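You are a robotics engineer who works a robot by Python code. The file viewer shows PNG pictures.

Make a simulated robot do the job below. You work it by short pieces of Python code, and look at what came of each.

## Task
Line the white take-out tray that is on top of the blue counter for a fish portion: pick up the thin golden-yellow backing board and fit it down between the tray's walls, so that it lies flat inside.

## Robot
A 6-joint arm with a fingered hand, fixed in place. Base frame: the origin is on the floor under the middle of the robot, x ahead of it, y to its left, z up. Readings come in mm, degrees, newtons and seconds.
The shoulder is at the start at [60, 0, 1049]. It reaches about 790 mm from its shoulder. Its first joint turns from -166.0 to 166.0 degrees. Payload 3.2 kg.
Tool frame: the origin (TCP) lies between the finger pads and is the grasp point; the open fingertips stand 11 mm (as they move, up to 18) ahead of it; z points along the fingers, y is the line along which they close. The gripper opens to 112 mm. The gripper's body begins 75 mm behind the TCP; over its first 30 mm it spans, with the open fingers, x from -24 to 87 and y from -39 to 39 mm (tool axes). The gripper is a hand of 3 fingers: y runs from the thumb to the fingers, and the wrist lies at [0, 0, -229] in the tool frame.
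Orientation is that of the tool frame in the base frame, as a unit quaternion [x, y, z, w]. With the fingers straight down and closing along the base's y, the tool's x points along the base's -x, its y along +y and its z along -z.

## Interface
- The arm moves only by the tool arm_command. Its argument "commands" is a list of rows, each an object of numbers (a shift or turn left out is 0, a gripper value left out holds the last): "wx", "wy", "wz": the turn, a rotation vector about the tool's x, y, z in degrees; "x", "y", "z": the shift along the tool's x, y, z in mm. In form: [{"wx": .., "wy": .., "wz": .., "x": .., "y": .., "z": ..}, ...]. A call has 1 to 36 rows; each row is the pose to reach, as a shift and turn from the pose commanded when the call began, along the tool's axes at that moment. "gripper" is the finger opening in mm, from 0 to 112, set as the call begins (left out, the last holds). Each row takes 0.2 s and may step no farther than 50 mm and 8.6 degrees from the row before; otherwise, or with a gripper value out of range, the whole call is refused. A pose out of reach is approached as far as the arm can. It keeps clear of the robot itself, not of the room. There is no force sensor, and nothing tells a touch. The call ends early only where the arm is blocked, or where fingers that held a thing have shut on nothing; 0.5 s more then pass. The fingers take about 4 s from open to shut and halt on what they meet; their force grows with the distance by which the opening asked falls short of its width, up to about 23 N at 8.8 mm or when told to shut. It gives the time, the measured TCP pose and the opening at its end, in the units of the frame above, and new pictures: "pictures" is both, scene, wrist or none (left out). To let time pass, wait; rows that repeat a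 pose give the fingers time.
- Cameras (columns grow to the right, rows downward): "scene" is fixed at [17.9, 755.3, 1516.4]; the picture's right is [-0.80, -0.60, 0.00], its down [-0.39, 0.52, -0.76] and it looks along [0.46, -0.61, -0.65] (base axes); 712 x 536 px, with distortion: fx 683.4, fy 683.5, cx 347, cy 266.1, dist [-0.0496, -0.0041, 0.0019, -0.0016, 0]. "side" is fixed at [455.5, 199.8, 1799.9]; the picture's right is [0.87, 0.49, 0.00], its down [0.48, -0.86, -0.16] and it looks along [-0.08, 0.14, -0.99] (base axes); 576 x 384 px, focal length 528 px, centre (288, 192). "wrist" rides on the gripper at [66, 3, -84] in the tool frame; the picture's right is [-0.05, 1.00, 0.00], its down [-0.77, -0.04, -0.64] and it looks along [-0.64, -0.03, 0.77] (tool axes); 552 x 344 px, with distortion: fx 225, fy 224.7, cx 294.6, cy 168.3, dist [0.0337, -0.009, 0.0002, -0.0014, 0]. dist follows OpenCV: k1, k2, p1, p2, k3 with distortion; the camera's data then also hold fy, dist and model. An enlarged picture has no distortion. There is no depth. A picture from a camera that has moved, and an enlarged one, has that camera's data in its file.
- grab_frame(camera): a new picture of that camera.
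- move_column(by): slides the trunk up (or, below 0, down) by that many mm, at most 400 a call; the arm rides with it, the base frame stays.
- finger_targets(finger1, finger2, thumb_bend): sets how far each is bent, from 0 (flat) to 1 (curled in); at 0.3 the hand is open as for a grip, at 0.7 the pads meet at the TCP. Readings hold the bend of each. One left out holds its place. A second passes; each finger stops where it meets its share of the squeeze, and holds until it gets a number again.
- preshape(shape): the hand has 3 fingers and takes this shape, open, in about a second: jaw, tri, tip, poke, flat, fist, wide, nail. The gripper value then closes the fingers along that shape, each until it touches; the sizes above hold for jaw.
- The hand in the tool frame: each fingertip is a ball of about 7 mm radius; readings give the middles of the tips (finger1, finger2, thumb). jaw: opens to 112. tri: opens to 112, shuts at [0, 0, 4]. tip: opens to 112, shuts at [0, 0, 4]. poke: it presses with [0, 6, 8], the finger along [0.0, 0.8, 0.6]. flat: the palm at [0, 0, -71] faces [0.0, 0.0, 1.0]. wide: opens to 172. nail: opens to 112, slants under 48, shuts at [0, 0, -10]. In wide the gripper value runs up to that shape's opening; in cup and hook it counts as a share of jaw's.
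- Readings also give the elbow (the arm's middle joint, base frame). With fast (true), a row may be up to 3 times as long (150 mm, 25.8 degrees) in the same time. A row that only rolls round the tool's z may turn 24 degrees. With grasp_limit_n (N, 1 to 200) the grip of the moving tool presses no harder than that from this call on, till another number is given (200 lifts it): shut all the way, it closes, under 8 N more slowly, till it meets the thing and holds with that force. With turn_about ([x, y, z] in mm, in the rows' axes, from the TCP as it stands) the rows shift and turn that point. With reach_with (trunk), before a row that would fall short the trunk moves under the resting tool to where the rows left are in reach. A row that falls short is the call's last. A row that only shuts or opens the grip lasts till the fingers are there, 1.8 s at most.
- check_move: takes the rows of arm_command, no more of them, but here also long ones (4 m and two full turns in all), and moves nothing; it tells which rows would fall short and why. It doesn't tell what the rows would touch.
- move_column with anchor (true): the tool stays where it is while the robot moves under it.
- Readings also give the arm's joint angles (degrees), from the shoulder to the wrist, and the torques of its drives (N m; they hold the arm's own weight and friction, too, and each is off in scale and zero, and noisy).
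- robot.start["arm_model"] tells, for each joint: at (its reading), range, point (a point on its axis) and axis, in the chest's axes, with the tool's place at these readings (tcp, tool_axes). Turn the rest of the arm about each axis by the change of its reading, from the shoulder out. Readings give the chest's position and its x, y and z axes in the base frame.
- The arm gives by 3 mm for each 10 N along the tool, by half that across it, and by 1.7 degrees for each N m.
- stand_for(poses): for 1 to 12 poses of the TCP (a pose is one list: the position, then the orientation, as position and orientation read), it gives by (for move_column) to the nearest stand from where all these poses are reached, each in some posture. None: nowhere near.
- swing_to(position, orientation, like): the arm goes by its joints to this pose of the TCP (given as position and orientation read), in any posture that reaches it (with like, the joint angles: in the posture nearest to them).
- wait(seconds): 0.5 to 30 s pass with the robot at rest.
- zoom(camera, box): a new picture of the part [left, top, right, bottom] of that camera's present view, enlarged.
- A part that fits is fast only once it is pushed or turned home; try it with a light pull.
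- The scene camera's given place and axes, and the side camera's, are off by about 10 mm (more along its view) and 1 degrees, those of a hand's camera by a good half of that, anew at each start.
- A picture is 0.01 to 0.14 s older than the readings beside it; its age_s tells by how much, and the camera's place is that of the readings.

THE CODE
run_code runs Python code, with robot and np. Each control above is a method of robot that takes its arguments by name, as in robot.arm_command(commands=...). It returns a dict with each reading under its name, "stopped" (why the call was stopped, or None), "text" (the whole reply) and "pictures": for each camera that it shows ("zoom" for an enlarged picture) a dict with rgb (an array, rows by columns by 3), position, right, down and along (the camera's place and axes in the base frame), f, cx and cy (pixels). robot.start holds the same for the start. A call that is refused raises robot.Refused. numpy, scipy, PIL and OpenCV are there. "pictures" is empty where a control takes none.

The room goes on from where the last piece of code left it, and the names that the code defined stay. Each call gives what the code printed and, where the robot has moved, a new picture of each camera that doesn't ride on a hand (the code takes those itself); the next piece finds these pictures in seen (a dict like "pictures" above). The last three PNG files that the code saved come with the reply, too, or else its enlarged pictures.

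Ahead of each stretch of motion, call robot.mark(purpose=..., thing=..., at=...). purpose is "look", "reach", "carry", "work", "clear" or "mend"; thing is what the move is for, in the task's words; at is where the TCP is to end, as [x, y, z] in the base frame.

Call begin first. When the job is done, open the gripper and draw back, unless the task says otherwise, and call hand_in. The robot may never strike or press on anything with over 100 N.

Request:
begin()

```text
The code runs in /workdir/runs/start0.
time_s: 0.0
position: [171.1, 333.2, 1110.6]
orientation: [0.0, 1.0, 0.0, 0.001]
grip_width: 112.2
shape: jaw
bend: [0.3, 0.3, 0.3]
fingertips: [[9.6, 62.0, 4.7], [-10.0, 61.8, 5.2], [0.3, -62.8, 3.6]]
joint angles: [-71.3, 10.7, 0.0, 85.2, -31.3, 101.2, -50.1]
joint torques: [-0.16, -10.5, 0.04, -2.78, -0.09, 0.0, -0.03]
elbow: [87.1, 83.6, 1332.7]
trunk travel left (down, up): [-532.0, 58.0]
chest position: [-0.8, 0.0, 1049.5]
chest axes: [[1.0, 0.0004, 0.0001], [-0.0004, 1.0, -0.0001], [-0.0001, 0.0001, 1.0]]
at 0 s; pictures: scene, side
```

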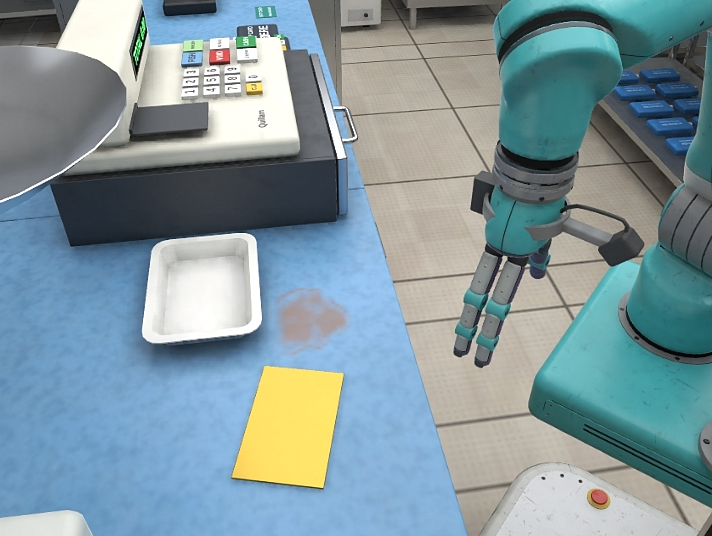

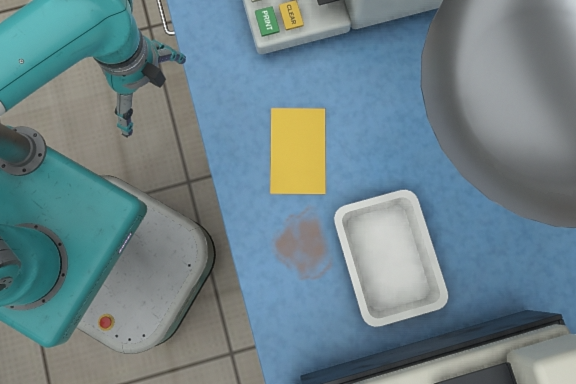

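```python
import numpy as np, cv2
from PIL import Image
s=robot.start
print({k:v for k,v in s.items() if k not in('pictures',)})
for c,p in s['pictures'].items():
    print(c,{k:v for k,v in p.items() if k!='rgb'})
Z={}
Z['sb']=robot.zoom(camera='scene',box=[200,345,380,505])['pictures']['zoom']
Z['st']=robot.zoom(camera='scene',box=[120,215,290,365])['pictures']['zoom']
w=robot.grab_frame(camera='wrist')['pictures']
print(w.keys())
for k in Z: 
    print(k,{a:v for a,v in Z[k].items() if a!='rgb'},Z[k]['rgb'].shape)
    Image.fromarray(Z[k]['rgb']).save(k+'.png')
Image.fromarray(w['wrist']['rgb']).save('w0.png')
print({a:v for a,v in w['wrist'].items() if a!='rgb'})
```

```text
{'stopped': None, 'text': 'time_s: 0.0\nposition: [171.1, 333.2, 1110.6]\norientation: [0.0, 1.0, 0.0, 0.001]\ngrip_width: 112.2\nshape: jaw\nbend: [0.3, 0.3, 0.3]\nfingertips: [[9.6, 62.0, 4.7], [-10.0, 61.8, 5.2], [0.3, -62.8, 3.6]]\njoint angles: [-71.3, 10.7, 0.0, 85.2, -31.3, 101.2, -50.1]\njoint torques: [-0.16, -10.5, 0.04, -2.78, -0.09, 0.0, -0.03]\nelbow: [87.1, 83.6, 1332.7]\ntrunk travel left (down, up): [-532.0, 58.0]\nchest position: [-0.8, 0.0, 1049.5]\nchest axes: [[1.0, 0.0004, 0.0001], [-0.0004, 1.0, -0.0001], [-0.0001, 0.0001, 1.0]]', 'time_s': 0.0, 'position': [171.1, 333.2, 1110.6], 'orientation': [0.0, 1.0, 0.0, 0.001], 'grip_width': 112.2, 'shape': 'jaw', 'bend': [0.3, 0.3, 0.3], 'fingertips': [[9.6, 62.0, 4.7], [-10.0, 61.8, 5.2], [0.3, -62.8, 3.6]], 'joint angles': [-71.3, 10.7, 0.0, 85.2, -31.3, 101.2, -50.1], 'joint torques': [-0.16, -10.5, 0.04, -2.78, -0.09, 0.0, -0.03], 'elbow': [87.1, 83.6, 1332.7], 'trunk travel left (down, up)': [-532.0, 58.0], 'chest position': [-0.8, 0.0, 1049.5], 'chest axes': [[1.0, 0.0004, 0.0001], [-0.0004, 1.0, -0.0001], [-0.0001, 0.0001, 1.0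]], 'arm_model': {'at': [-71.29, 10.75, 0.0, 85.24, -31.33, 101.22, -50.07], 'range': [[-164.0, 164.0], [-84.0, 118.0], [0.0, 0.0], [2.0, 147.0], [-164.0, 164.0], [-164.0, 164.0], [-172.0, 172.0]], 'point': [[60.1, -0.1, -152.2], [60.1, -0.1, 0.1], [65.4, 15.5, 87.2], [88.5, 83.6, 284.3], [116.3, 165.7, 309.3], [172.9, 333.0, 290.9], [172.9, 333.0, 220.9]], 'axis': [[-0.0001, 0.0001, -1.0], [-0.9471, 0.3208, 0.0001], [0.0, 0.0, 0.0], [-0.9471, 0.3208, 0.0001], [0.3191, 0.942, -0.1041], [-0.556, 0.6641, -0.4998], [-0.0003, 0.0003, -1.0]], 'slides': [False, False, False, False, False, False, False], 'tcp': [172.9, 333.1, 62.1], 'tool_axes': [[-1.0, -0.0001, 0.0003], [-0.0001, 1.0, 0.0003], [-0.0003, 0.0003, -1.0]]}}
scene {'position': array([  17.9,  755.3, 1516.4]), 'right': array([-0.7994, -0.6009,  0.    ]), 'down': array([-0.3902,  0.5191, -0.7605]), 'along': array([ 0.4569, -0.6079, -0.6494]), 'f': 683.4, 'cx': 347.0, 'cy': 266.1, 'fy': 683.5, 'dist': array([-0.0496, -0.0041,  0.0019, -0.0016,  0.    ]), 'model': 'radial', 'age_s': 0.047}
wrist {'position': array([ 105.6,  336.5, 1194.8]), 'right': array([4.49e-02, 9.99e-01, 5.00e-04]), 'down': array([ 0.7714, -0.035 ,  0.6353]), 'along': array([ 0.6348, -0.0281, -0.7722]), 'f': 225.0, 'cx': 294.6, 'cy': 168.3, 'fy': 224.7, 'dist': array([ 0.0337, -0.009 ,  0.0002, -0.0014,  0.    ]), 'model': 'radial', 'age_s': 0.035}
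side {'position': array([ 455.5,  199.8, 1799.9]), 'right': array([0.872 , 0.4895, 0.    ]), 'down': array([ 0.4828, -0.8601, -0.1647]), 'along': array([-0.0806,  0.1436, -0.9864]), 'f': 527.5, 'cx': 288.0, 'cy': 192.0, 'age_s': 0.043}
dict_keys(['wrist'])
sb {'position': array([  17.9,  755.3, 1516.4]), 'right': array([-0.7994, -0.6009,  0.    ]), 'down': array([-0.3902,  0.5191, -0.7605]), 'along': array([ 0.4569, -0.6079, -0.6494]), 'f': 2281.8, 'cx': 547.1, 'cy': -263.4, 'age_s': 0.047} (539, 712, 3)
st {'position': array([  17.9,  755.3, 1516.4]), 'right': array([-0.7994, -0.6009,  0.    ]), 'down': array([-0.3902,  0.5191, -0.7605]), 'along': array([ 0.4569, -0.6079, -0.6494]), 'f': 2443.1, 'cx': 865.4, 'cy': 184.0, 'age_s': 0.047} (539, 712, 3)
{'position': array([ 105.6,  336.5, 1194.8]), 'right': array([4.49e-02, 9.99e-01, 5.00e-04]), 'down': array([ 0.7714, -0.035 ,  0.6353]), 'along': array([ 0.6348, -0.0281, -0.7722]), 'f': 225.0, 'cx': 294.6, 'cy': 168.3, 'fy': 224.7, 'dist': array([ 0.0337, -0.009 ,  0.0002, -0.0014,  0.    ]), 'model': 'radial', 'age_s': 0.035}
at 0 s; pictures: sb.png, st.png, w0.png
```

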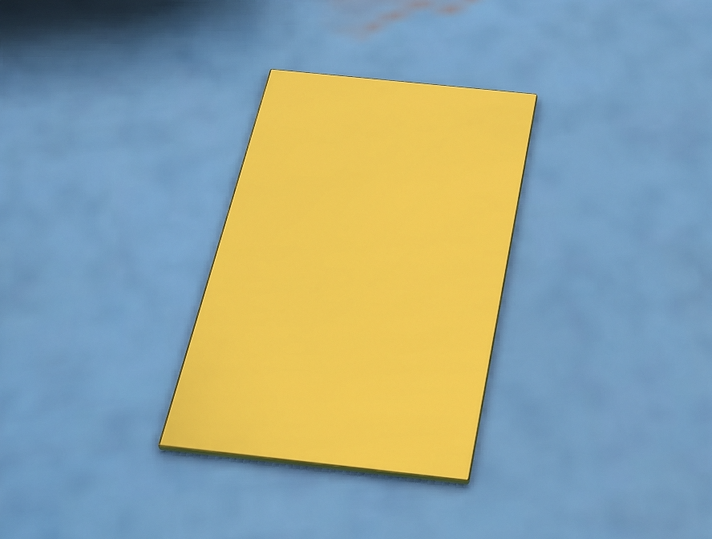

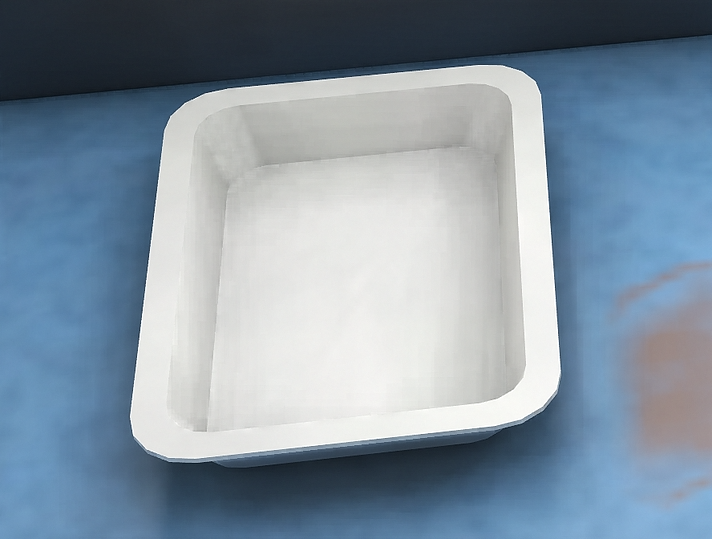

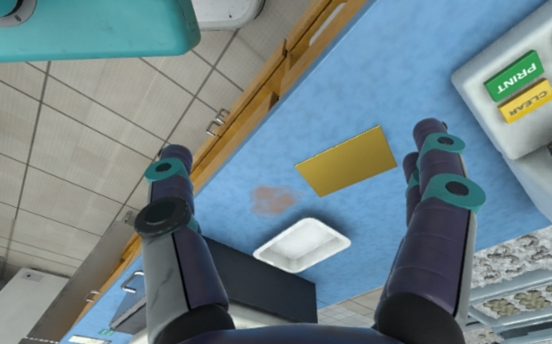

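```python
Z['db']=robot.zoom(camera='side',box=[230,95,370,205])['pictures']['zoom']
Z['dt']=robot.zoom(camera='side',box=[310,180,470,335])['pictures']['zoom']
Z['wb']=robot.zoom(camera='wrist',box=[230,105,420,285])['pictures']['zoom']
for k in ['db','dt','wb']: 
    print(k,{a:v for a,v in Z[k].items() if a!='rgb'},Z[k]['rgb'].shape)
    Image.fromarray(Z[k]['rgb']).resize((Z[k]['rgb'].shape[1]*2,Z[k]['rgb'].shape[0]*2),Image.LANCZOS).save(k+'.png')
```

```text
db {'position': array([ 455.5,  199.8, 1799.9]), 'right': array([0.872 , 0.4895, 0.    ]), 'down': array([ 0.4828, -0.8601, -0.1647]), 'along': array([-0.0806,  0.1436, -0.9864]), 'f': 1841.5, 'cx': 246.1, 'cy': 338.6, 'age_s': 0.043} (384, 576, 3)
dt {'position': array([ 455.5,  199.8, 1799.9]), 'right': array([0.872 , 0.4895, 0.    ]), 'down': array([ 0.4828, -0.8601, -0.1647]), 'along': array([-0.0806,  0.1436, -0.9864]), 'f': 1306.9, 'cx': 35.3, 'cy': 29.7, 'age_s': 0.043} (384, 576, 3)
wb {'position': array([ 105.6,  336.5, 1194.8]), 'right': array([4.49e-02, 9.99e-01, 5.00e-04]), 'down': array([ 0.7714, -0.035 ,  0.6353]), 'along': array([ 0.6348, -0.0281, -0.7722]), 'f': 435.5, 'cx': 217.7, 'cy': 122.3, 'age_s': 0.035} (347, 552, 3)
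at 0 s; pictures: db.png, dt.png, wb.png
```

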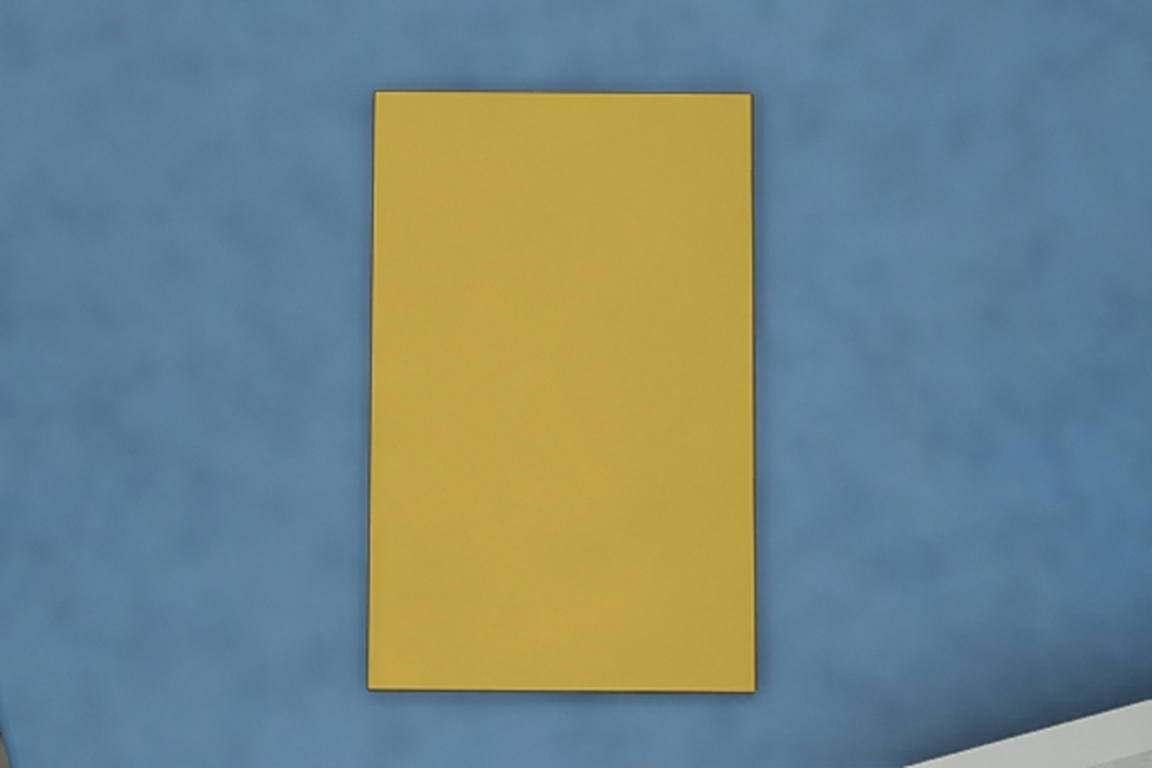

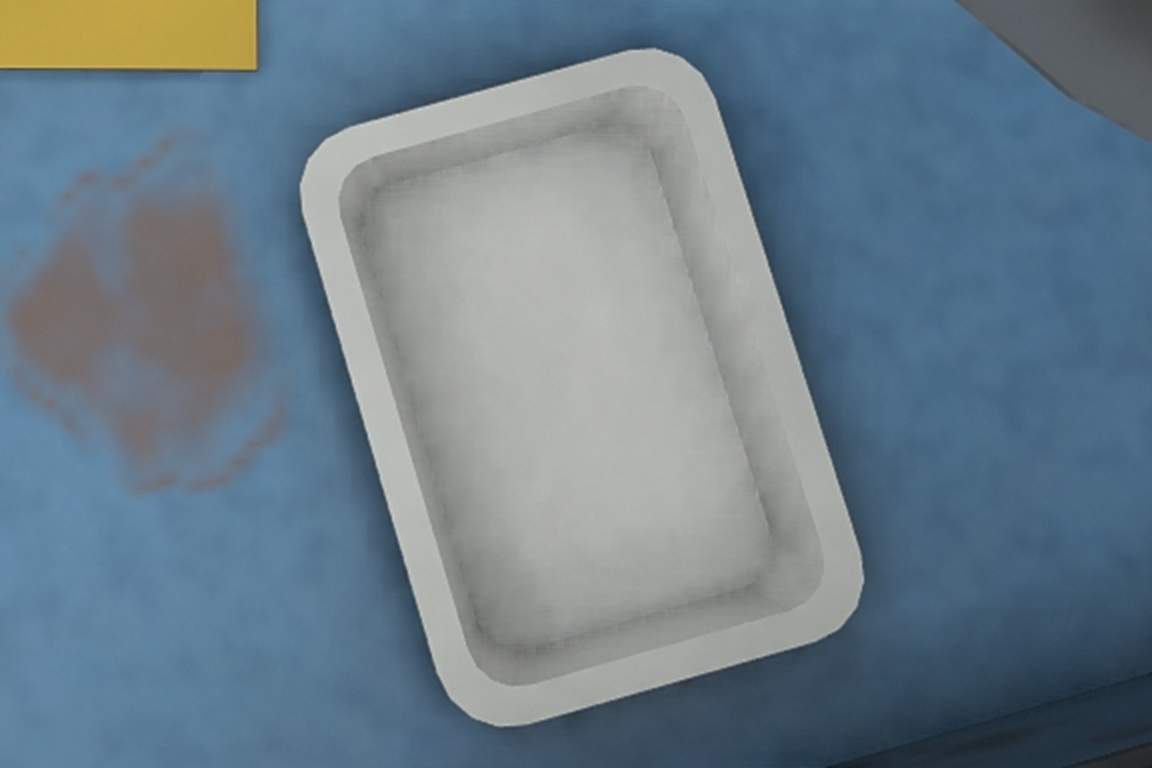

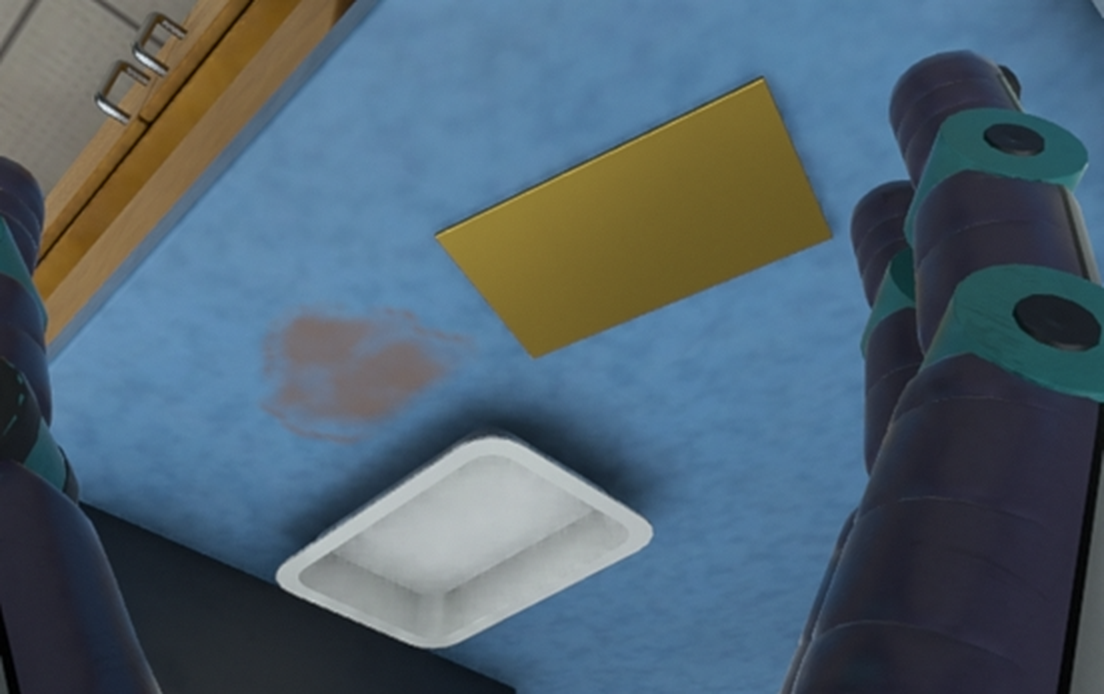

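```python
def ray(p,u,v):
    if 'dist' in p and p['dist'] is not None:
        K=np.array([[p['f'],0,p['cx']],[0,p.get('fy',p['f']),p['cy']],[0,0,1]])
        x,y=cv2.undistortPoints(np.array([[[u,v]]],float),K,np.array(p['dist'],float))[0,0]
    else:
        x,y=(u-p['cx'])/p['f'],(v-p['cy'])/p['f']
    d=np.array(p['along'])+x*np.array(p['right'])+y*np.array(p['down'])
    return np.array(p['position'],float),d/np.linalg.norm(d)
def tri(rs):
    A=np.zeros((3,3));b=np.zeros(3)
    for o,d in rs:
        M=np.eye(3)-np.outer(d,d);A+=M;b+=M@o
    X=np.linalg.solve(A,b)
    return X,[round(float(np.linalg.norm(np.cross(X-o,d))),1) for o,d in rs]
def onz(p,u,v,z):
    o,d=ray(p,u,v);return o+d*(z-o[2])/d[2]
def proj(p,X):
    q=np.array(X,float)-p['position'];x,y,z=q@p['right'],q@p['down'],q@p['along']
    x/=z;y/=z
    if 'dist' in p:
        k1,k2,p1,p2,k3=p['dist'];r=x*x+y*y;m=1+k1*r+k2*r*r+k3*r**3
        x,y=x*m+2*p1*x*y+p2*(r+2*x*x),y*m+p1*(r+2*y*y)+2*p2*x*y
    return np.array([p['cx']+p['f']*x,p['cy']+p.get('fy',p['f'])*y])
np.set_printoptions(precision=1,suppress=True)
h=lambda u,v:((u+.5)/2-.5,(v+.5)/2-.5)
obs={'A':{'db':h(375,92),'sb':(468,480),'wb':h(762,78)},
'B':{'db':h(751,94),'sb':(160,445),'wb':h(832,236)},
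'C':{'db':h(755,691),'sb':(271,70),'wb':h(536,358)},
'D':{'db':h(368,689),'sb':(536,95),'wb':h(436,236)}}
for combo in [('db','sb'),('db','wb'),('sb','wb'),('db','sb','wb')]:
    P={}
    for k,o in obs.items():
        P[k],e=tri([ray(Z[c],*o[c]) for c in combo]);print(combo,k,P[k],e)
    print([round(np.linalg.norm(P[a]-P[b]),1) for a,b in['AB','BC','CD','DA']])
```

```text
('db', 'sb') A [275.7 455.3 871.2] [0.9, 0.9]
('db', 'sb') B [362.3 503.8 870. ] [0.4, 0.4]
('db', 'sb') C [439.8 365.  870.3] [0.1, 0.1]
('db', 'sb') D [353.1 316.6 871.8] [0.3, 0.3]
[np.float64(99.3), np.float64(159.0), np.float64(99.3), np.float64(158.8)]
('db', 'wb') A [278.8 454.6 887.3] [3.1, 3.1]
('db', 'wb') B [363.2 502.7 884.7] [3.3, 3.3]
('db', 'wb') C [440.2 368.4 881.7] [5.4, 5.4]
('db', 'wb') D [355.4 320.5 882.8] [5.1, 5.1]
[np.float64(97.2), np.float64(154.9), np.float64(97.4), np.float64(154.5)]
('sb', 'wb') A [275.  459.  884.3] [4.9, 4.9]
('sb', 'wb') B [359.3 506.9 883.5] [4.1, 4.1]
('sb', 'wb') C [431.  373.8 888.2] [2.6, 2.6]
('sb', 'wb') D [346.5 326.8 890.5] [3.3, 3.3]
[np.float64(97.0), np.float64(151.3), np.float64(96.7), np.float64(150.4)]
('db', 'sb', 'wb') A [277.1 457.  879.9] [3.5, 5.3, 5.8]
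('db', 'sb', 'wb') B [362.3 505.1 878.9] [3.9, 4.6, 5.2]
('db', 'sb', 'wb') C [438.9 368.8 878.8] [5.3, 3.9, 6.4]
('db', 'sb', 'wb') D [353.7 320.6 879.7] [4.8, 4.4, 6.5]
[np.float64(97.9), np.float64(156.4), np.float64(97.9), np.float64(156.4)]
at 0 s; pictures: none, as the robot has not moved
```

```python
Z['sf']=robot.zoom(camera='scene',box=[430,240,570,380])['pictures']['zoom']
Z['df']=robot.zoom(camera='side',box=[90,35,200,145])['pictures']['zoom']
Z['wf']=robot.zoom(camera='wrist',box=[115,130,225,230])['pictures']['zoom']
def show(p,name,sc=2,pts=()):
    im=Image.fromarray(p['rgb']).resize((p['rgb'].shape[1]*sc,p['rgb'].shape[0]*sc),Image.LANCZOS)
    a=np.array(im)
    for X in pts:
        u,v=(proj(p,X)+.5)*sc-.5
        cv2.circle(a,(int(round(u)),int(round(v))),3,(255,0,0),-1)
    Image.fromarray(a).save(name+'.png')
from scipy.spatial.transform import Rotation as R, Slerp
R0=R.from_quat(s['orientation']);p0=np.array(s['position'])
tips=[p0+R0.apply(t) for t in s['fingertips']]
for k in ['sf','df','wf']: show(Z[k],k,2,tips)
```

```text
at 0 s; pictures: sf.png, df.png, wf.png
```

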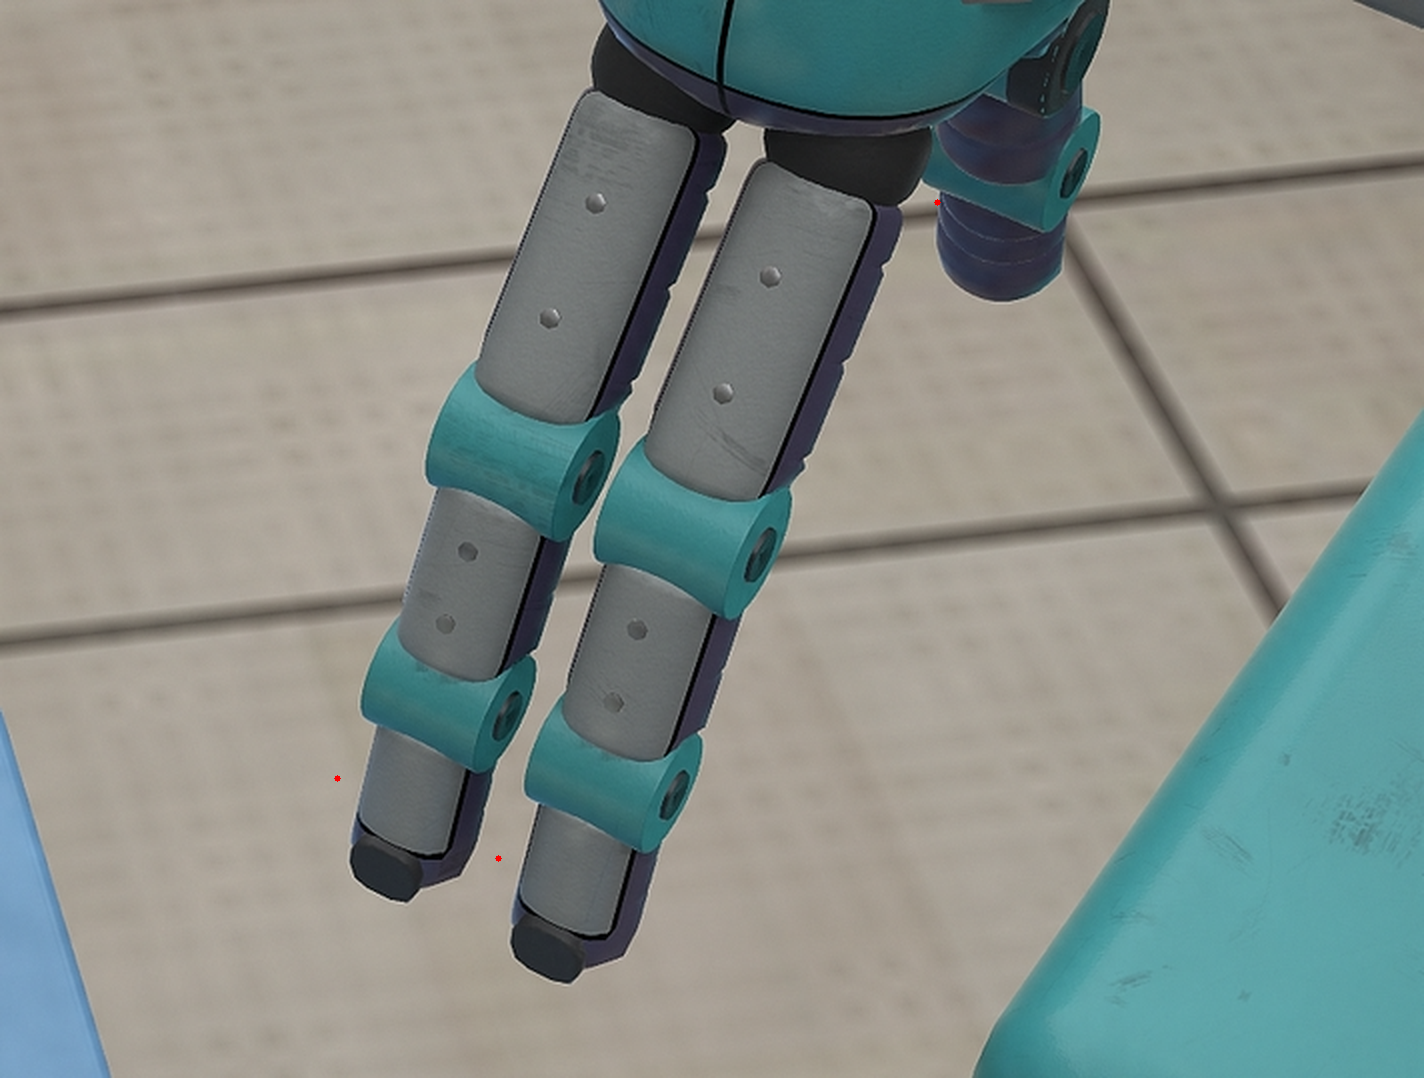

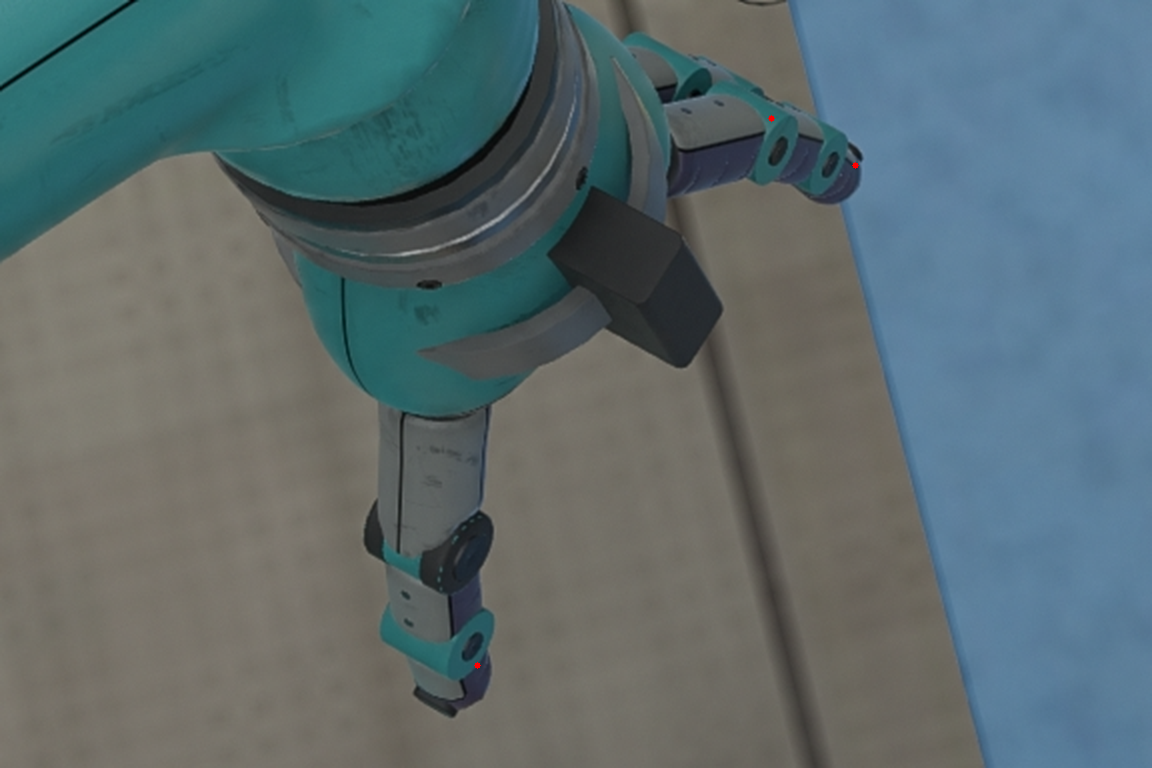

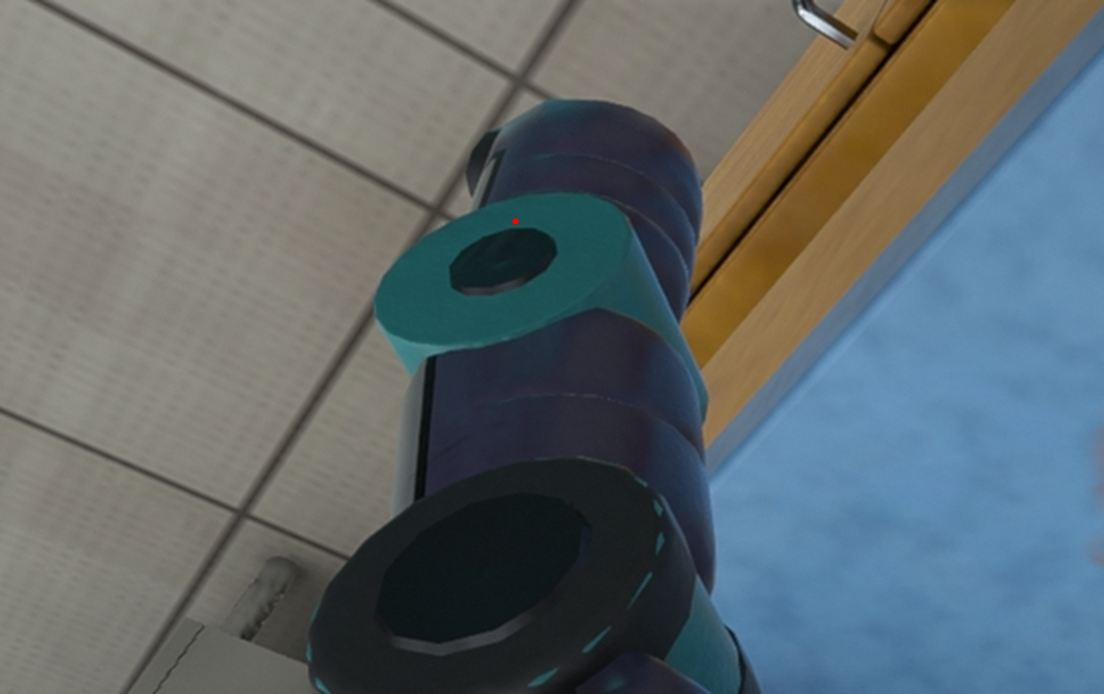

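```python
from scipy.optimize import least_squares
Z['wf2']=robot.zoom(camera='wrist',box=[380,105,490,205])['pictures']['zoom']
show(Z['wf2'],'wf2',2,tips)
Z['sb2']=robot.zoom(camera='scene',box=[225,440,335,510])['pictures']['zoom']
show(Z['sb2'],'sb2',2)
print({a:v for a,v in Z['sb2'].items() if a!='rgb'})
show(Z['st'],'st',2)
```

```text
{'position': array([  17.9,  755.3, 1516.4]), 'right': array([-0.8, -0.6,  0. ]), 'down': array([-0.4,  0.5, -0.8]), 'along': array([ 0.5, -0.6, -0.6]), 'f': 4397.4, 'cx': 788.7, 'cy': -1079.8, 'age_s': 0.047}
at 0 s; pictures: wf2.png, sb2.png, st.png
```

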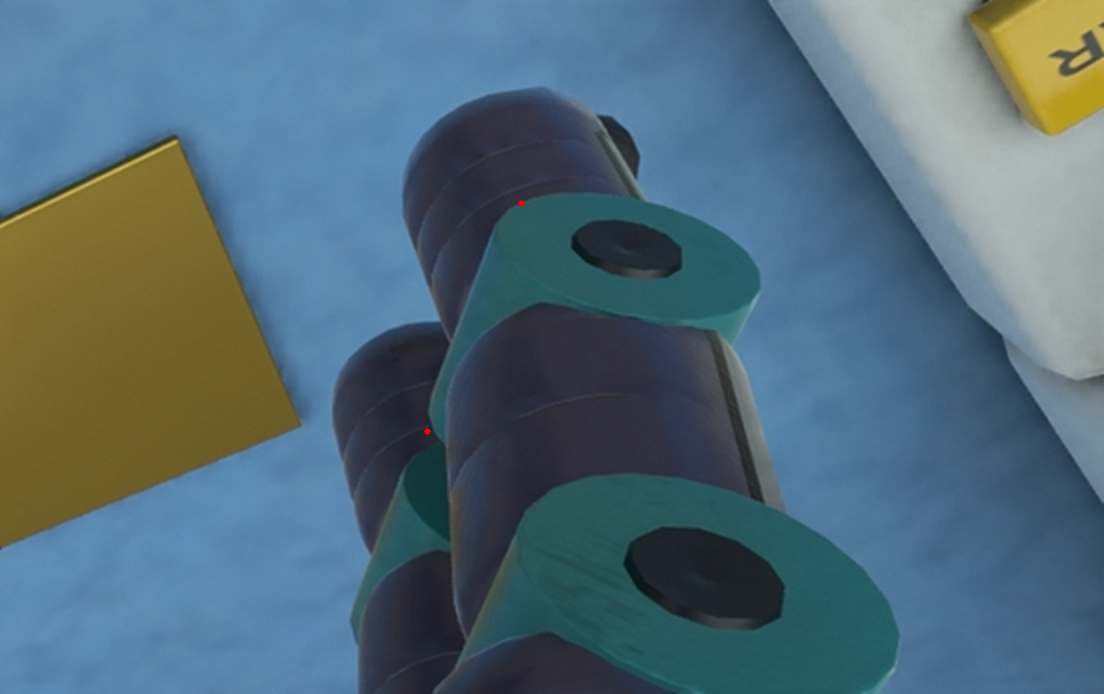

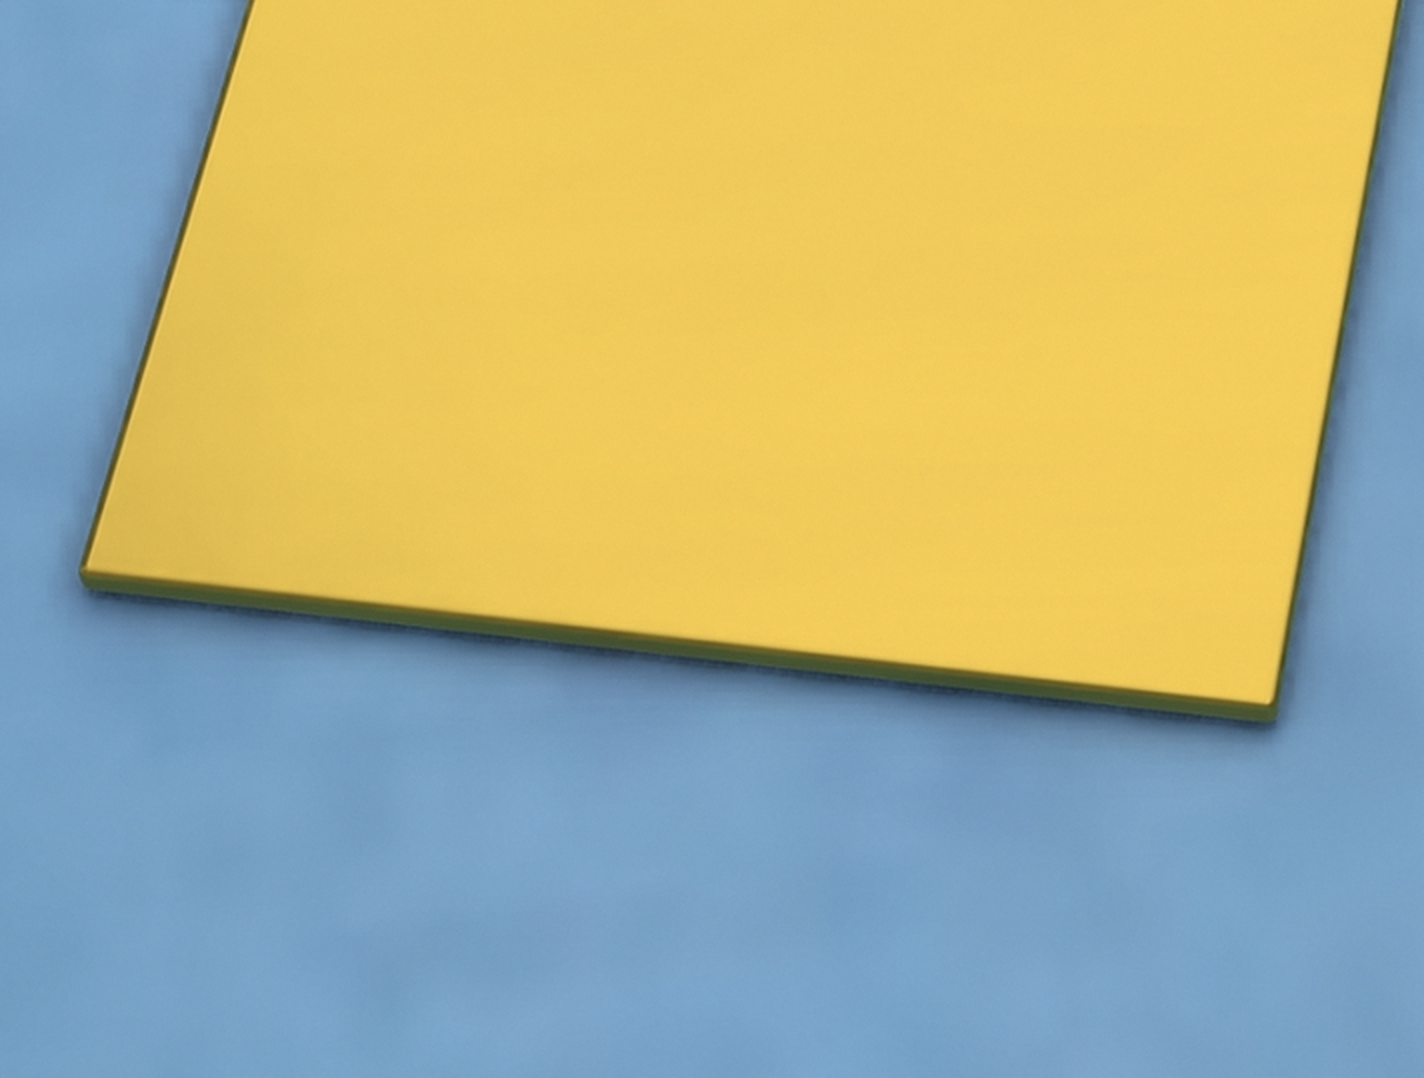

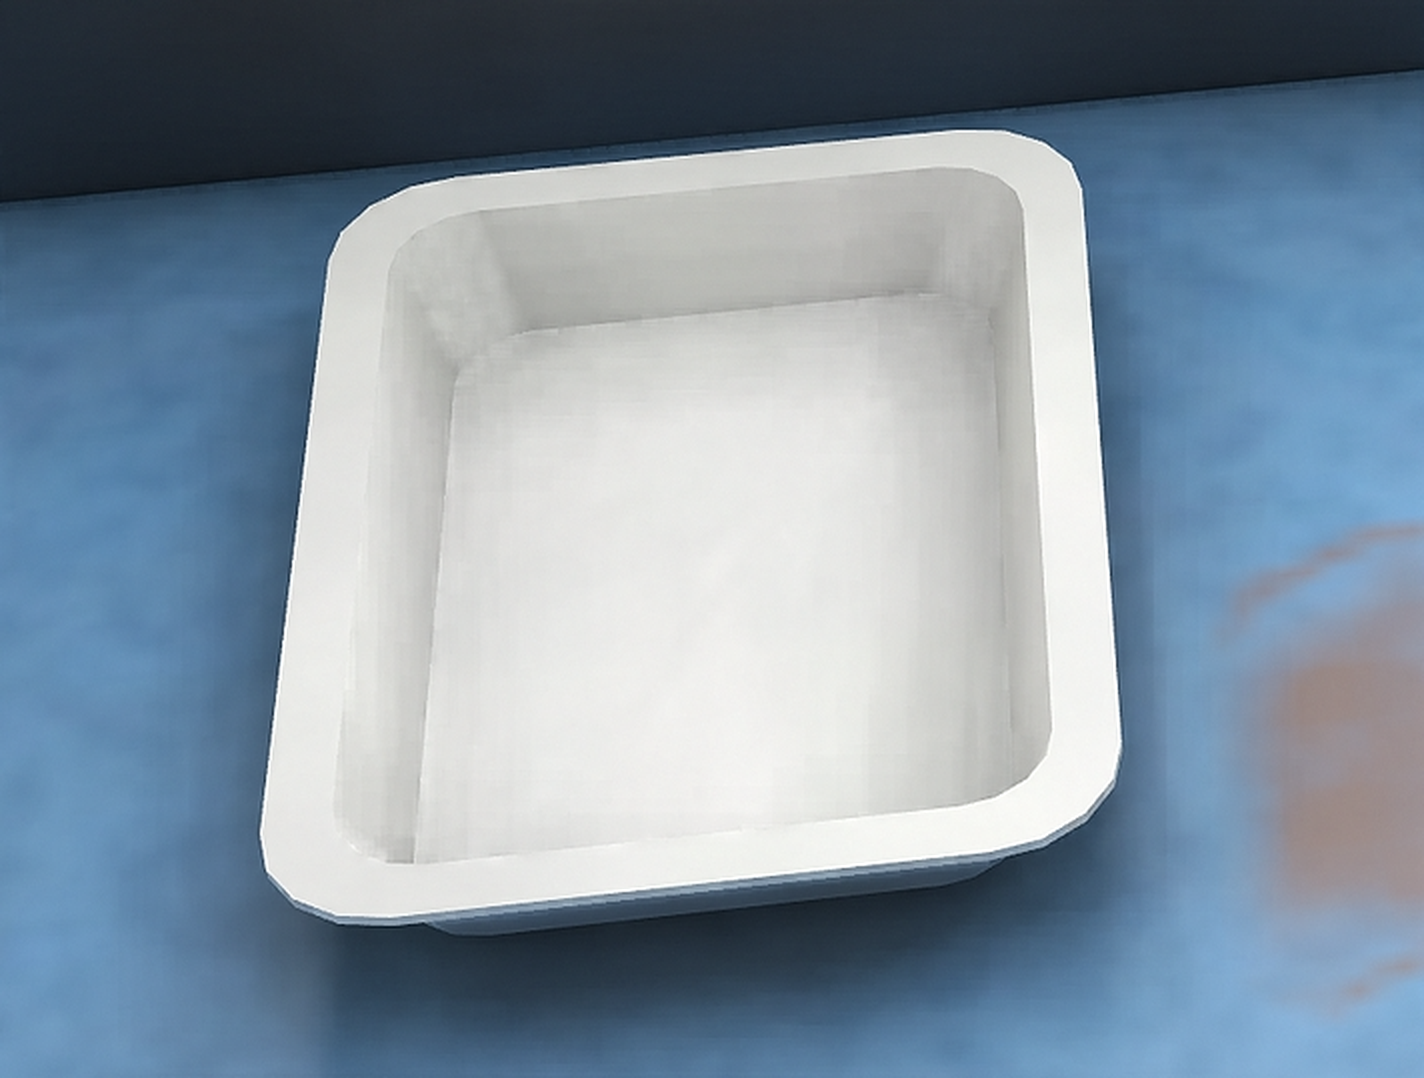

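```python
camof=lambda k:{'s':'scene','d':'side','w':'wrist'}[k[0]]
TP={k:(p0,R0) for k in Z if k[0]=='w'}   # tool pose for wrist pictures
def corr(p,c,tp=None):
    q=dict(p)
    rv=np.radians(c[3:6]);t=np.array(c[:3])
    if tp is not None: rv=tp[1].apply(rv);t=tp[1].apply(t)
    Rr=R.from_rotvec(rv)
    q['position']=p['position']+t
    for a in('right','down','along'): q[a]=Rr.apply(np.array(p[a]))
    return q
def cam(k,x):
    i={'scene':0,'side':6,'wrist':12}[camof(k)]
    return corr(Z[k],x[i:i+6],TP.get(k))
tn=[p0+R0.apply(t) for t in ([9.8,62.5,4.4],[-10,62.5,4.6],[0,-63.4,3.3])]
tipobs=[('sf',0,h(573,913)),('sf',1,h(412,833)),('sf',2,h(1001,238)),('df',2,h(457,678)),('df',1,h(829,172)),
        ('wf',2,h(590,200)),('wf2',0,h(512,190)),('wf2',1,h(425,412))]
bobs=[(c,k,uv) for k,o in obs.items() for c,uv in o.items()]
# tray lines: (picture, level, side, uv); side: +u = far long side, +v = end toward the board
L=[]
def add(c,lv,sd,*pp):
    for p in pp:L.append((c,lv,sd,h(*p)))
add('st','o','+u',(329,262),(260,832));add('st','o','-u',(1082,190),(1121,742));add('st','o','-v',(458,177),(957,130));add('st','o','+v',(392,917),(985,849))
add('st','i','+u',(388,275),(334,800));add('st','i','-u',(1023,215),(1051,725));add('st','i','-v',(482,210),(935,167));add('st','i','+v',(420,863),(955,804))
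add('st','f','+u',(454,385),(414,850));add('st','f','-v',(535,331),(915,293));add('st','f','-u',(994,340),(1009,720))
add('dt','o','+u',(716,100),(861,560));add('dt','o','-u',(302,205),(437,675));add('dt','o','+v',(352,127),(628,50));add('dt','o','-v',(525,724),(815,641))
add('dt','i','-u',(341,215),(468,648));add('dt','i','+v',(378,156),(622,88));add('dt','i','-v',(530,684),(790,609));add('dt','i','+u',(820,555),(686,120))
add('dt','f','+u',(655,165),(768,525));add('dt','f','-v',(545,643),(735,588));add('dt','f','+v',(410,180),(590,131))
add('wb','o','-u',(290,558),(465,442));add('wb','o','+v',(520,444),(645,518));add('wb','o','+u',(645,546),(462,640));add('wb','o','-v',(290,594),(412,644))
add('wb','i','+u',(620,543),(452,622));add('wb','i','-v',(308,585),(415,625))
sg={'A':(-1,1),'B':(1,1),'C':(1,-1),'D':(-1,-1)}
def ax(a):
    a=np.radians(a);return np.array([np.cos(a),np.sin(a),0]),np.array([-np.sin(a),np.cos(a),0])
def bcorner(x,k):
    u,v=ax(x[21]);return x[18:21]+sg[k][0]*u*x[22]/2+sg[k][1]*v*x[23]/2
extra=[]
def res(x):
    r=list(x[0:3]/8)+list(x[3:6]/.7)+list(x[6:9]/8)+list(x[9:12]/.7)+list(x[12:15]/4)+list(x[15:18]/.45)
    C={k:cam(k,x) for k in set([o[0] for o in tipobs+bobs+L])}
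    def mm(c,X,uv): return (proj(C[c],X)-uv)/C[c]['f']*((X-C[c]['position'])@C[c]['along'])
    for c,i,uv in tipobs:r+=list(mm(c,tn[i],uv)/1.0)
    for c,k,uv in bobs:r+=list(mm(c,bcorner(x,k),uv)/.4)
    u,v=ax(x[26])
    for c,lv,sd,uv in L:
        z=x[27] if lv!='f' else x[34]
        w,l={'o':x[28:30],'i':x[30:32],'f':x[32:34]}[lv]
        X=onz(C[c],*uv,z)-np.array([x[24],x[25],z]);sn=1 if sd[0]=='+' else -1
        r.append(((X@u*sn-w/2) if sd[1]=='u' else (X@v*sn-l/2))/(.6 if lv!='f' else 1.2))
    r.append((x[34]-x[20])/2)
    for f in extra:r+=list(f(x))
    return np.array(r)
x0=np.r_[np.zeros(18),358,412,879,29.3,98,157,570,320,45,920,150,215,125,190,108,168,880]
def fit():
    global X
    so=least_squares(res,x0,loss='soft_l1');X=so.x
    sd=np.sqrt(np.diag(np.linalg.inv(so.jac.T@so.jac)))
    print('cams',X[:18].reshape(3,6));print('board',X[18:24],sd[18:24]);print('tray',X[24:],sd[24:]);print('rms',np.sqrt(np.mean(so.fun**2)),np.abs(so.fun).max())
    return so
so=fit()
cs=corr(s['pictures']['side'],X[6:12]);cc=corr(s['pictures']['scene'],X[0:6])
zc=X[20]-3
print('edge',onz(cs,166,0,zc),onz(cs,264,383,zc),onz(cc,466,535,zc),onz(cc,375,215,zc))
print('register',onz(cc,70,246,zc),onz(cc,338,220,zc))
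print('scale corner',tri([ray(cs,258,52),ray(cc,82,513)]))
```

```text
cams [[ 7.3 -1.3 -2.8 -0.1 -0.6 -0.3]
 [ 0.6  3.4  2.8  0.1 -0.3  0.2]
 [ 3.1 -1.3 -6.   0.4 -0.3  0.2]]
board [363.6 412.9 885.1  29.3  97.7 156.7] [1.7 1.3 2.1 0.3 0.7 1. ]
tray [591.  323.5  44.9 912.2 148.4 207.1 123.4 182.5 106.9 165.2 887.2] [3.1 2.2 0.3 2.1 1.1 1.5 1.  1.4 1.3 1.7 2.5]
rms 2.0662135300220363 14.535981049360132
edge [  5.1 544.3 882.1] [509.2  38.1 882.1] [138.3 414.4 882.1] [517.1  27.8 882.1]
register [843.7 362.2 882.1] [556.2  72.8 882.1]
scale corner (array([ 294.2,  575.3, 1035.4]), [100.2, 100.2])
at 0 s; pictures: none, as the robot has not moved
```

```python
r=so.fun[18:]
i=0
for o in tipobs+bobs: print(o[:2],r[i:i+2]);i+=2
for o in L: print(o[:3],round(r[i],1),end='; ');i+=1
```

```text
('sf', 0) [0.1 0. ]
('sf', 1) [-0.6 -0.2]
('sf', 2) [ 0.2 -0.3]
('df', 2) [-1.2 -0.1]
('df', 1) [0.9 0.2]
('wf', 2) [-0.   0.1]
('wf2', 0) [-0.  -0.2]
('wf2', 1) [ 0.1 -0.3]
('db', 'A') [-0.3  0. ]
('sb', 'A') [ 0.3 -0.3]
('wb', 'A') [ 1.  -0.1]
('db', 'B') [-0.1  0.1]
('sb', 'B') [0.1 0.2]
('wb', 'B') [-0.3  0.5]
('db', 'C') [ 0.3 -0.5]
('sb', 'C') [-0.4  0. ]
('wb', 'C') [-2.7 -0.4]
('db', 'D') [ 0.4 -0.5]
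('sb', 'D') [-0.3 -0.1]
('wb', 'D') [-0.4 -0.2]
('st', 'o', '+u') -0.4; ('st', 'o', '+u') -0.2; ('st', 'o', '-u') -0.4; ('st', 'o', '-u') -0.3; ('st', 'o', '-v') -0.8; ('st', 'o', '-v') -0.4; ('st', 'o', '+v') 0.2; ('st', 'o', '+v') -1.4; ('st', 'i', '+u') 0.8; ('st', 'i', '+u') 0.5; ('st', 'i', '-u') 0.4; ('st', 'i', '-u') 0.5; ('st', 'i', '-v') 0.1; ('st', 'i', '-v') 0.5; ('st', 'i', '+v') 0.3; ('st', 'i', '+v') -0.5; ('st', 'f', '+u') 0.0; ('st', 'f', '+u') 0.0; ('st', 'f', '-v') -0.1; ('st', 'f', '-v') 0.3; ('st', 'f', '-u') -0.0; ('st', 'f', '-u') -0.4; ('dt', 'o', '+u') 0.2; ('dt', 'o', '+u') -0.7; ('dt', 'o', '-u') -1.0; ('dt', 'o', '-u') -0.1; ('dt', 'o', '+v') -0.1; ('dt', 'o', '+v') 0.7; ('dt', 'o', '-v') -0.1; ('dt', 'o', '-v') -0.1; ('dt', 'i', '-u') -0.0; ('dt', 'i', '-u') -0.0; ('dt', 'i', '+v') 0.3; ('dt', 'i', '+v') 0.9; ('dt', 'i', '-v') 0.5; ('dt', 'i', '-v') 0.1; ('dt', 'i', '+u') -1.2; ('dt', 'i', '+u') 0.9; ('dt', 'f', '+u') 0.2; ('dt', 'f', '+u') 0.2; ('dt', 'f', '-v') 0.1; ('dt', 'f', '-v') -0.2; ('dt', 'f', '+v') -0.0; ('dt', 'f', '+v') -0.2; ('wb', 'o', '-u') 0.9; ('wb', 'o', '-u') 0.3; ('wb', 'o', '+v') -1.3; ('wb', 'o', '+v') 0.3; ('wb', 'o', '+u') 0.9; ('wb', 'o', '+u') 1.9; ('wb', 'o', '-v') 6.2; ('wb', 'o', '-v') 1.8; ('wb', 'i', '+u') -0.9; ('wb', 'i', '+u') -14.5; ('wb', 'i', '-v') -1.7; ('wb', 'i', '-v') -14.0;
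at 0 s; pictures: none, as the robot has not moved
```

```python
L=[l for l in L if not(l[0]=='wb' and (l[1]=='i' or l[2]=='-v'))]
so=fit()
cs=corr(s['pictures']['side'],X[6:12]);cc=corr(s['pictures']['scene'],X[0:6])
pan=[(cs,(442,3)),(cs,(422,75)),(cs,(433,130)),(cs,(480,192)),(cs,(540,222)),(cc,(5,46)),(cc,(80,53)),(cc,(126,95)),(cc,(100,145)),(cc,(5,201))]
f=lambda q:[np.linalg.norm(onz(c,*uv,q[2])[:2]-q[:2])-q[3] for c,uv in pan]
o=least_squares(f,[650,550,1100,180]);print('pan',o.x,o.fun)
print('scale',[onz(cs,*uv,z) for uv in[(260,53),(440,8)] for z in (885,930)])
def Rt(yaw,pitch=0):
    # yaw: heading of tool y; pitch: turn about tool y
    return R.from_euler('z',yaw-90,degrees=True)*R.from_quat([0,1,0,0])*R.from_euler('y',pitch,degrees=True)
cmd=[p0.copy(),R0]
def rows(poses):
    out=[]
    for p,r in poses:
        d=cmd[1].inv().apply(np.array(p)-cmd[0]);w=(cmd[1].inv()*r).as_rotvec(degrees=True)
        out.append(dict(x=float(d[0]),y=float(d[1]),z=float(d[2]),wx=float(w[0]),wy=float(w[1]),wz=float(w[2])))
    return out
def go(poses,**k):
    global last
    last=robot.arm_command(commands=rows(poses),**k)
    cmd[0],cmd[1]=np.array(poses[-1][0],float),poses[-1][1]
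    print('cmd',cmd[0],'stopped',last['stopped']);print(last['text'])
    print('rot err',np.round((cmd[1].inv()*R.from_quat(last['orientation'])).as_rotvec(degrees=True),2).tolist())
    return last
ss=lambda t:t*t*(3-2*t)
plan=[([363.6,412.9,950],Rt(29.3)),([363.6,412.9,900],Rt(29.3)),([315,365,900],Rt(82)),([268,318,900],Rt(134.8)),([236,286,886],Rt(134.8)),([236,286,950],Rt(134.8)),([559,355,960],Rt(44.9)),([559,355,922],Rt(44.9,14))]
print(robot.check_move(commands=rows(plan))['text'])
print(Rt(44.9,14).apply([-120,0,0]))
```

```text
cams [[ 6.8 -0.8 -2.3 -0.1 -0.6 -0.2]
 [ 0.4  4.5  4.6  0.  -0.3  0.2]
 [ 3.  -0.9 -6.1  0.5 -0.3  0.3]]
board [364.2 412.7 884.   29.3  97.9 157.1] [1.7 1.4 2.1 0.3 0.7 1.1]
tray [592.3 323.1  45.  911.2 148.7 207.3 124.1 183.4 107.1 165.7 886.2] [3.2 2.3 0.3 2.1 1.1 1.6 1.  1.4 1.3 1.8 2.5]
rms 0.5504831998798624 2.280152565696907
pan [ 625.4  553.1 1241.7  167. ] [ 0.2 -1.2 -0.3  0.3 -0.5 -0.4  1.2 -0.3  0.9  0.1]
scale [array([212.9, 538.7, 885. ]), array([224.8, 522.3, 930. ]), array([461.7, 783.3, 885. ]), array([461.4, 754.9, 930. ])]
would fall short: row 7, 8 (row 7: the arm is stretched; short by 77.0 mm and 20.0 degrees; no clear posture reaches the last pose from here; it does with the tool turned by [21.0, -21.0, -7.0] degrees about the base axes; with reach_with the robot looks for a place from which the rows are in reach)
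fingertips at the last pose, as now bent (base frame): [[596.0, 407.0, 919.0], [610.0, 393.0, 914.0], [515.0, 311.0, 918.0]]
[ 82.2 -82.5 -29. ]
at 0 s; pictures: scene, side
```

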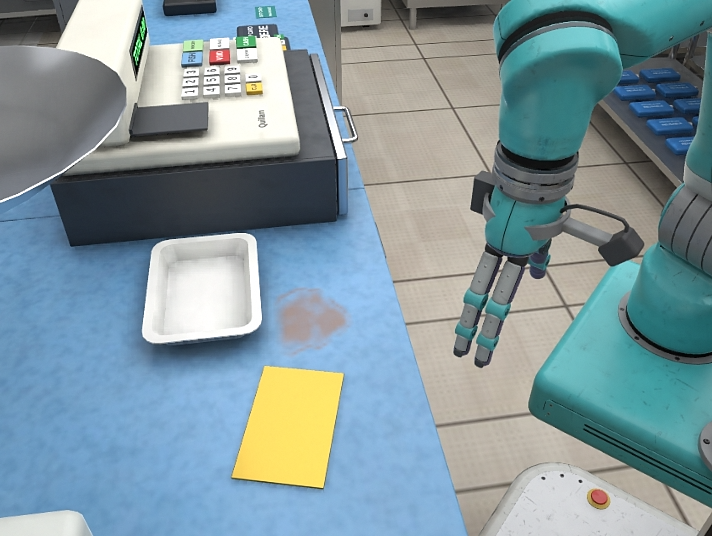

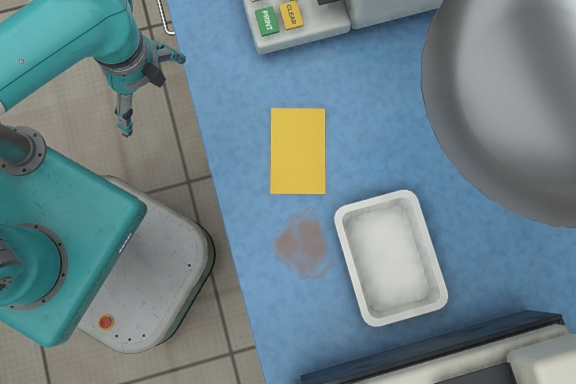

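```python
tu,tv=ax(X[26]);tc=np.array([X[24],X[25],X[34]])
def place(rho,d=46,ut=-48,ht=11):
    r=R.from_rotvec(-np.radians(rho)*tv)*Rt(X[26])
    th=tc+tu*ut+tv*d+[0,0,ht]
    return th-r.apply([0,-55.5,6]),r
for rho in (17,19,20,21,22,24):
    p,r=place(rho)
    pl=plan[:6]+[(p-r.apply([0,0,45]),r),(p,r)]
    w=p-r.apply([0,0,229])
    print(rho,p,r.apply([0,0,1]),round(np.linalg.norm(w-[60,0,1049])),robot.check_move(commands=rows(pl))['text'][:200])
```

```text
17 [562.1 358.  919.1] [ 0.2  0.2 -1. ] 558 every row is in reach
fingertips at the last pose, as now bent (base frame): [[599.0, 408.0, 932.0], [613.0, 394.0, 932.0], [522.0, 316.0, 896.0]]
19 [561.6 357.5 920.9] [ 0.2  0.2 -0.9] 550 every row is in reach
fingertips at the last pose, as now bent (base frame): [[598.0, 407.0, 936.0], [613.0, 393.0, 936.0], [522.0, 316.0, 896.0]]
20 [561.3 357.2 921.8] [ 0.2  0.2 -0.9] 546 every row is in reach
fingertips at the last pose, as now bent (base frame): [[598.0, 407.0, 938.0], [612.0, 393.0, 938.0], [522.0, 316.0, 896.0]]
21 [560.9 356.9 922.6] [ 0.3  0.3 -0.9] 541 every row is in reach
fingertips at the last pose, as now bent (base frame): [[597.0, 406.0, 940.0], [612.0, 392.0, 940.0], [522.0, 316.0, 896.0]]
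22 [560.6 356.6 923.5] [ 0.3  0.3 -0.9] 537 every row is in reach
fingertips at the last pose, as now bent (base frame): [[597.0, 406.0, 942.0], [611.0, 392.0, 941.0], [522.0, 316.0, 896.0]]
24 [560.  355.9 925.2] [ 0.3  0.3 -0.9] 529 every row is in reach
fingertips at the last pose, as now bent (base frame): [[596.0, 405.0, 945.0], [610.0, 390.0, 945.0], [522.0, 316.0, 895.0]]
at 0 s; pictures: scene, side
```

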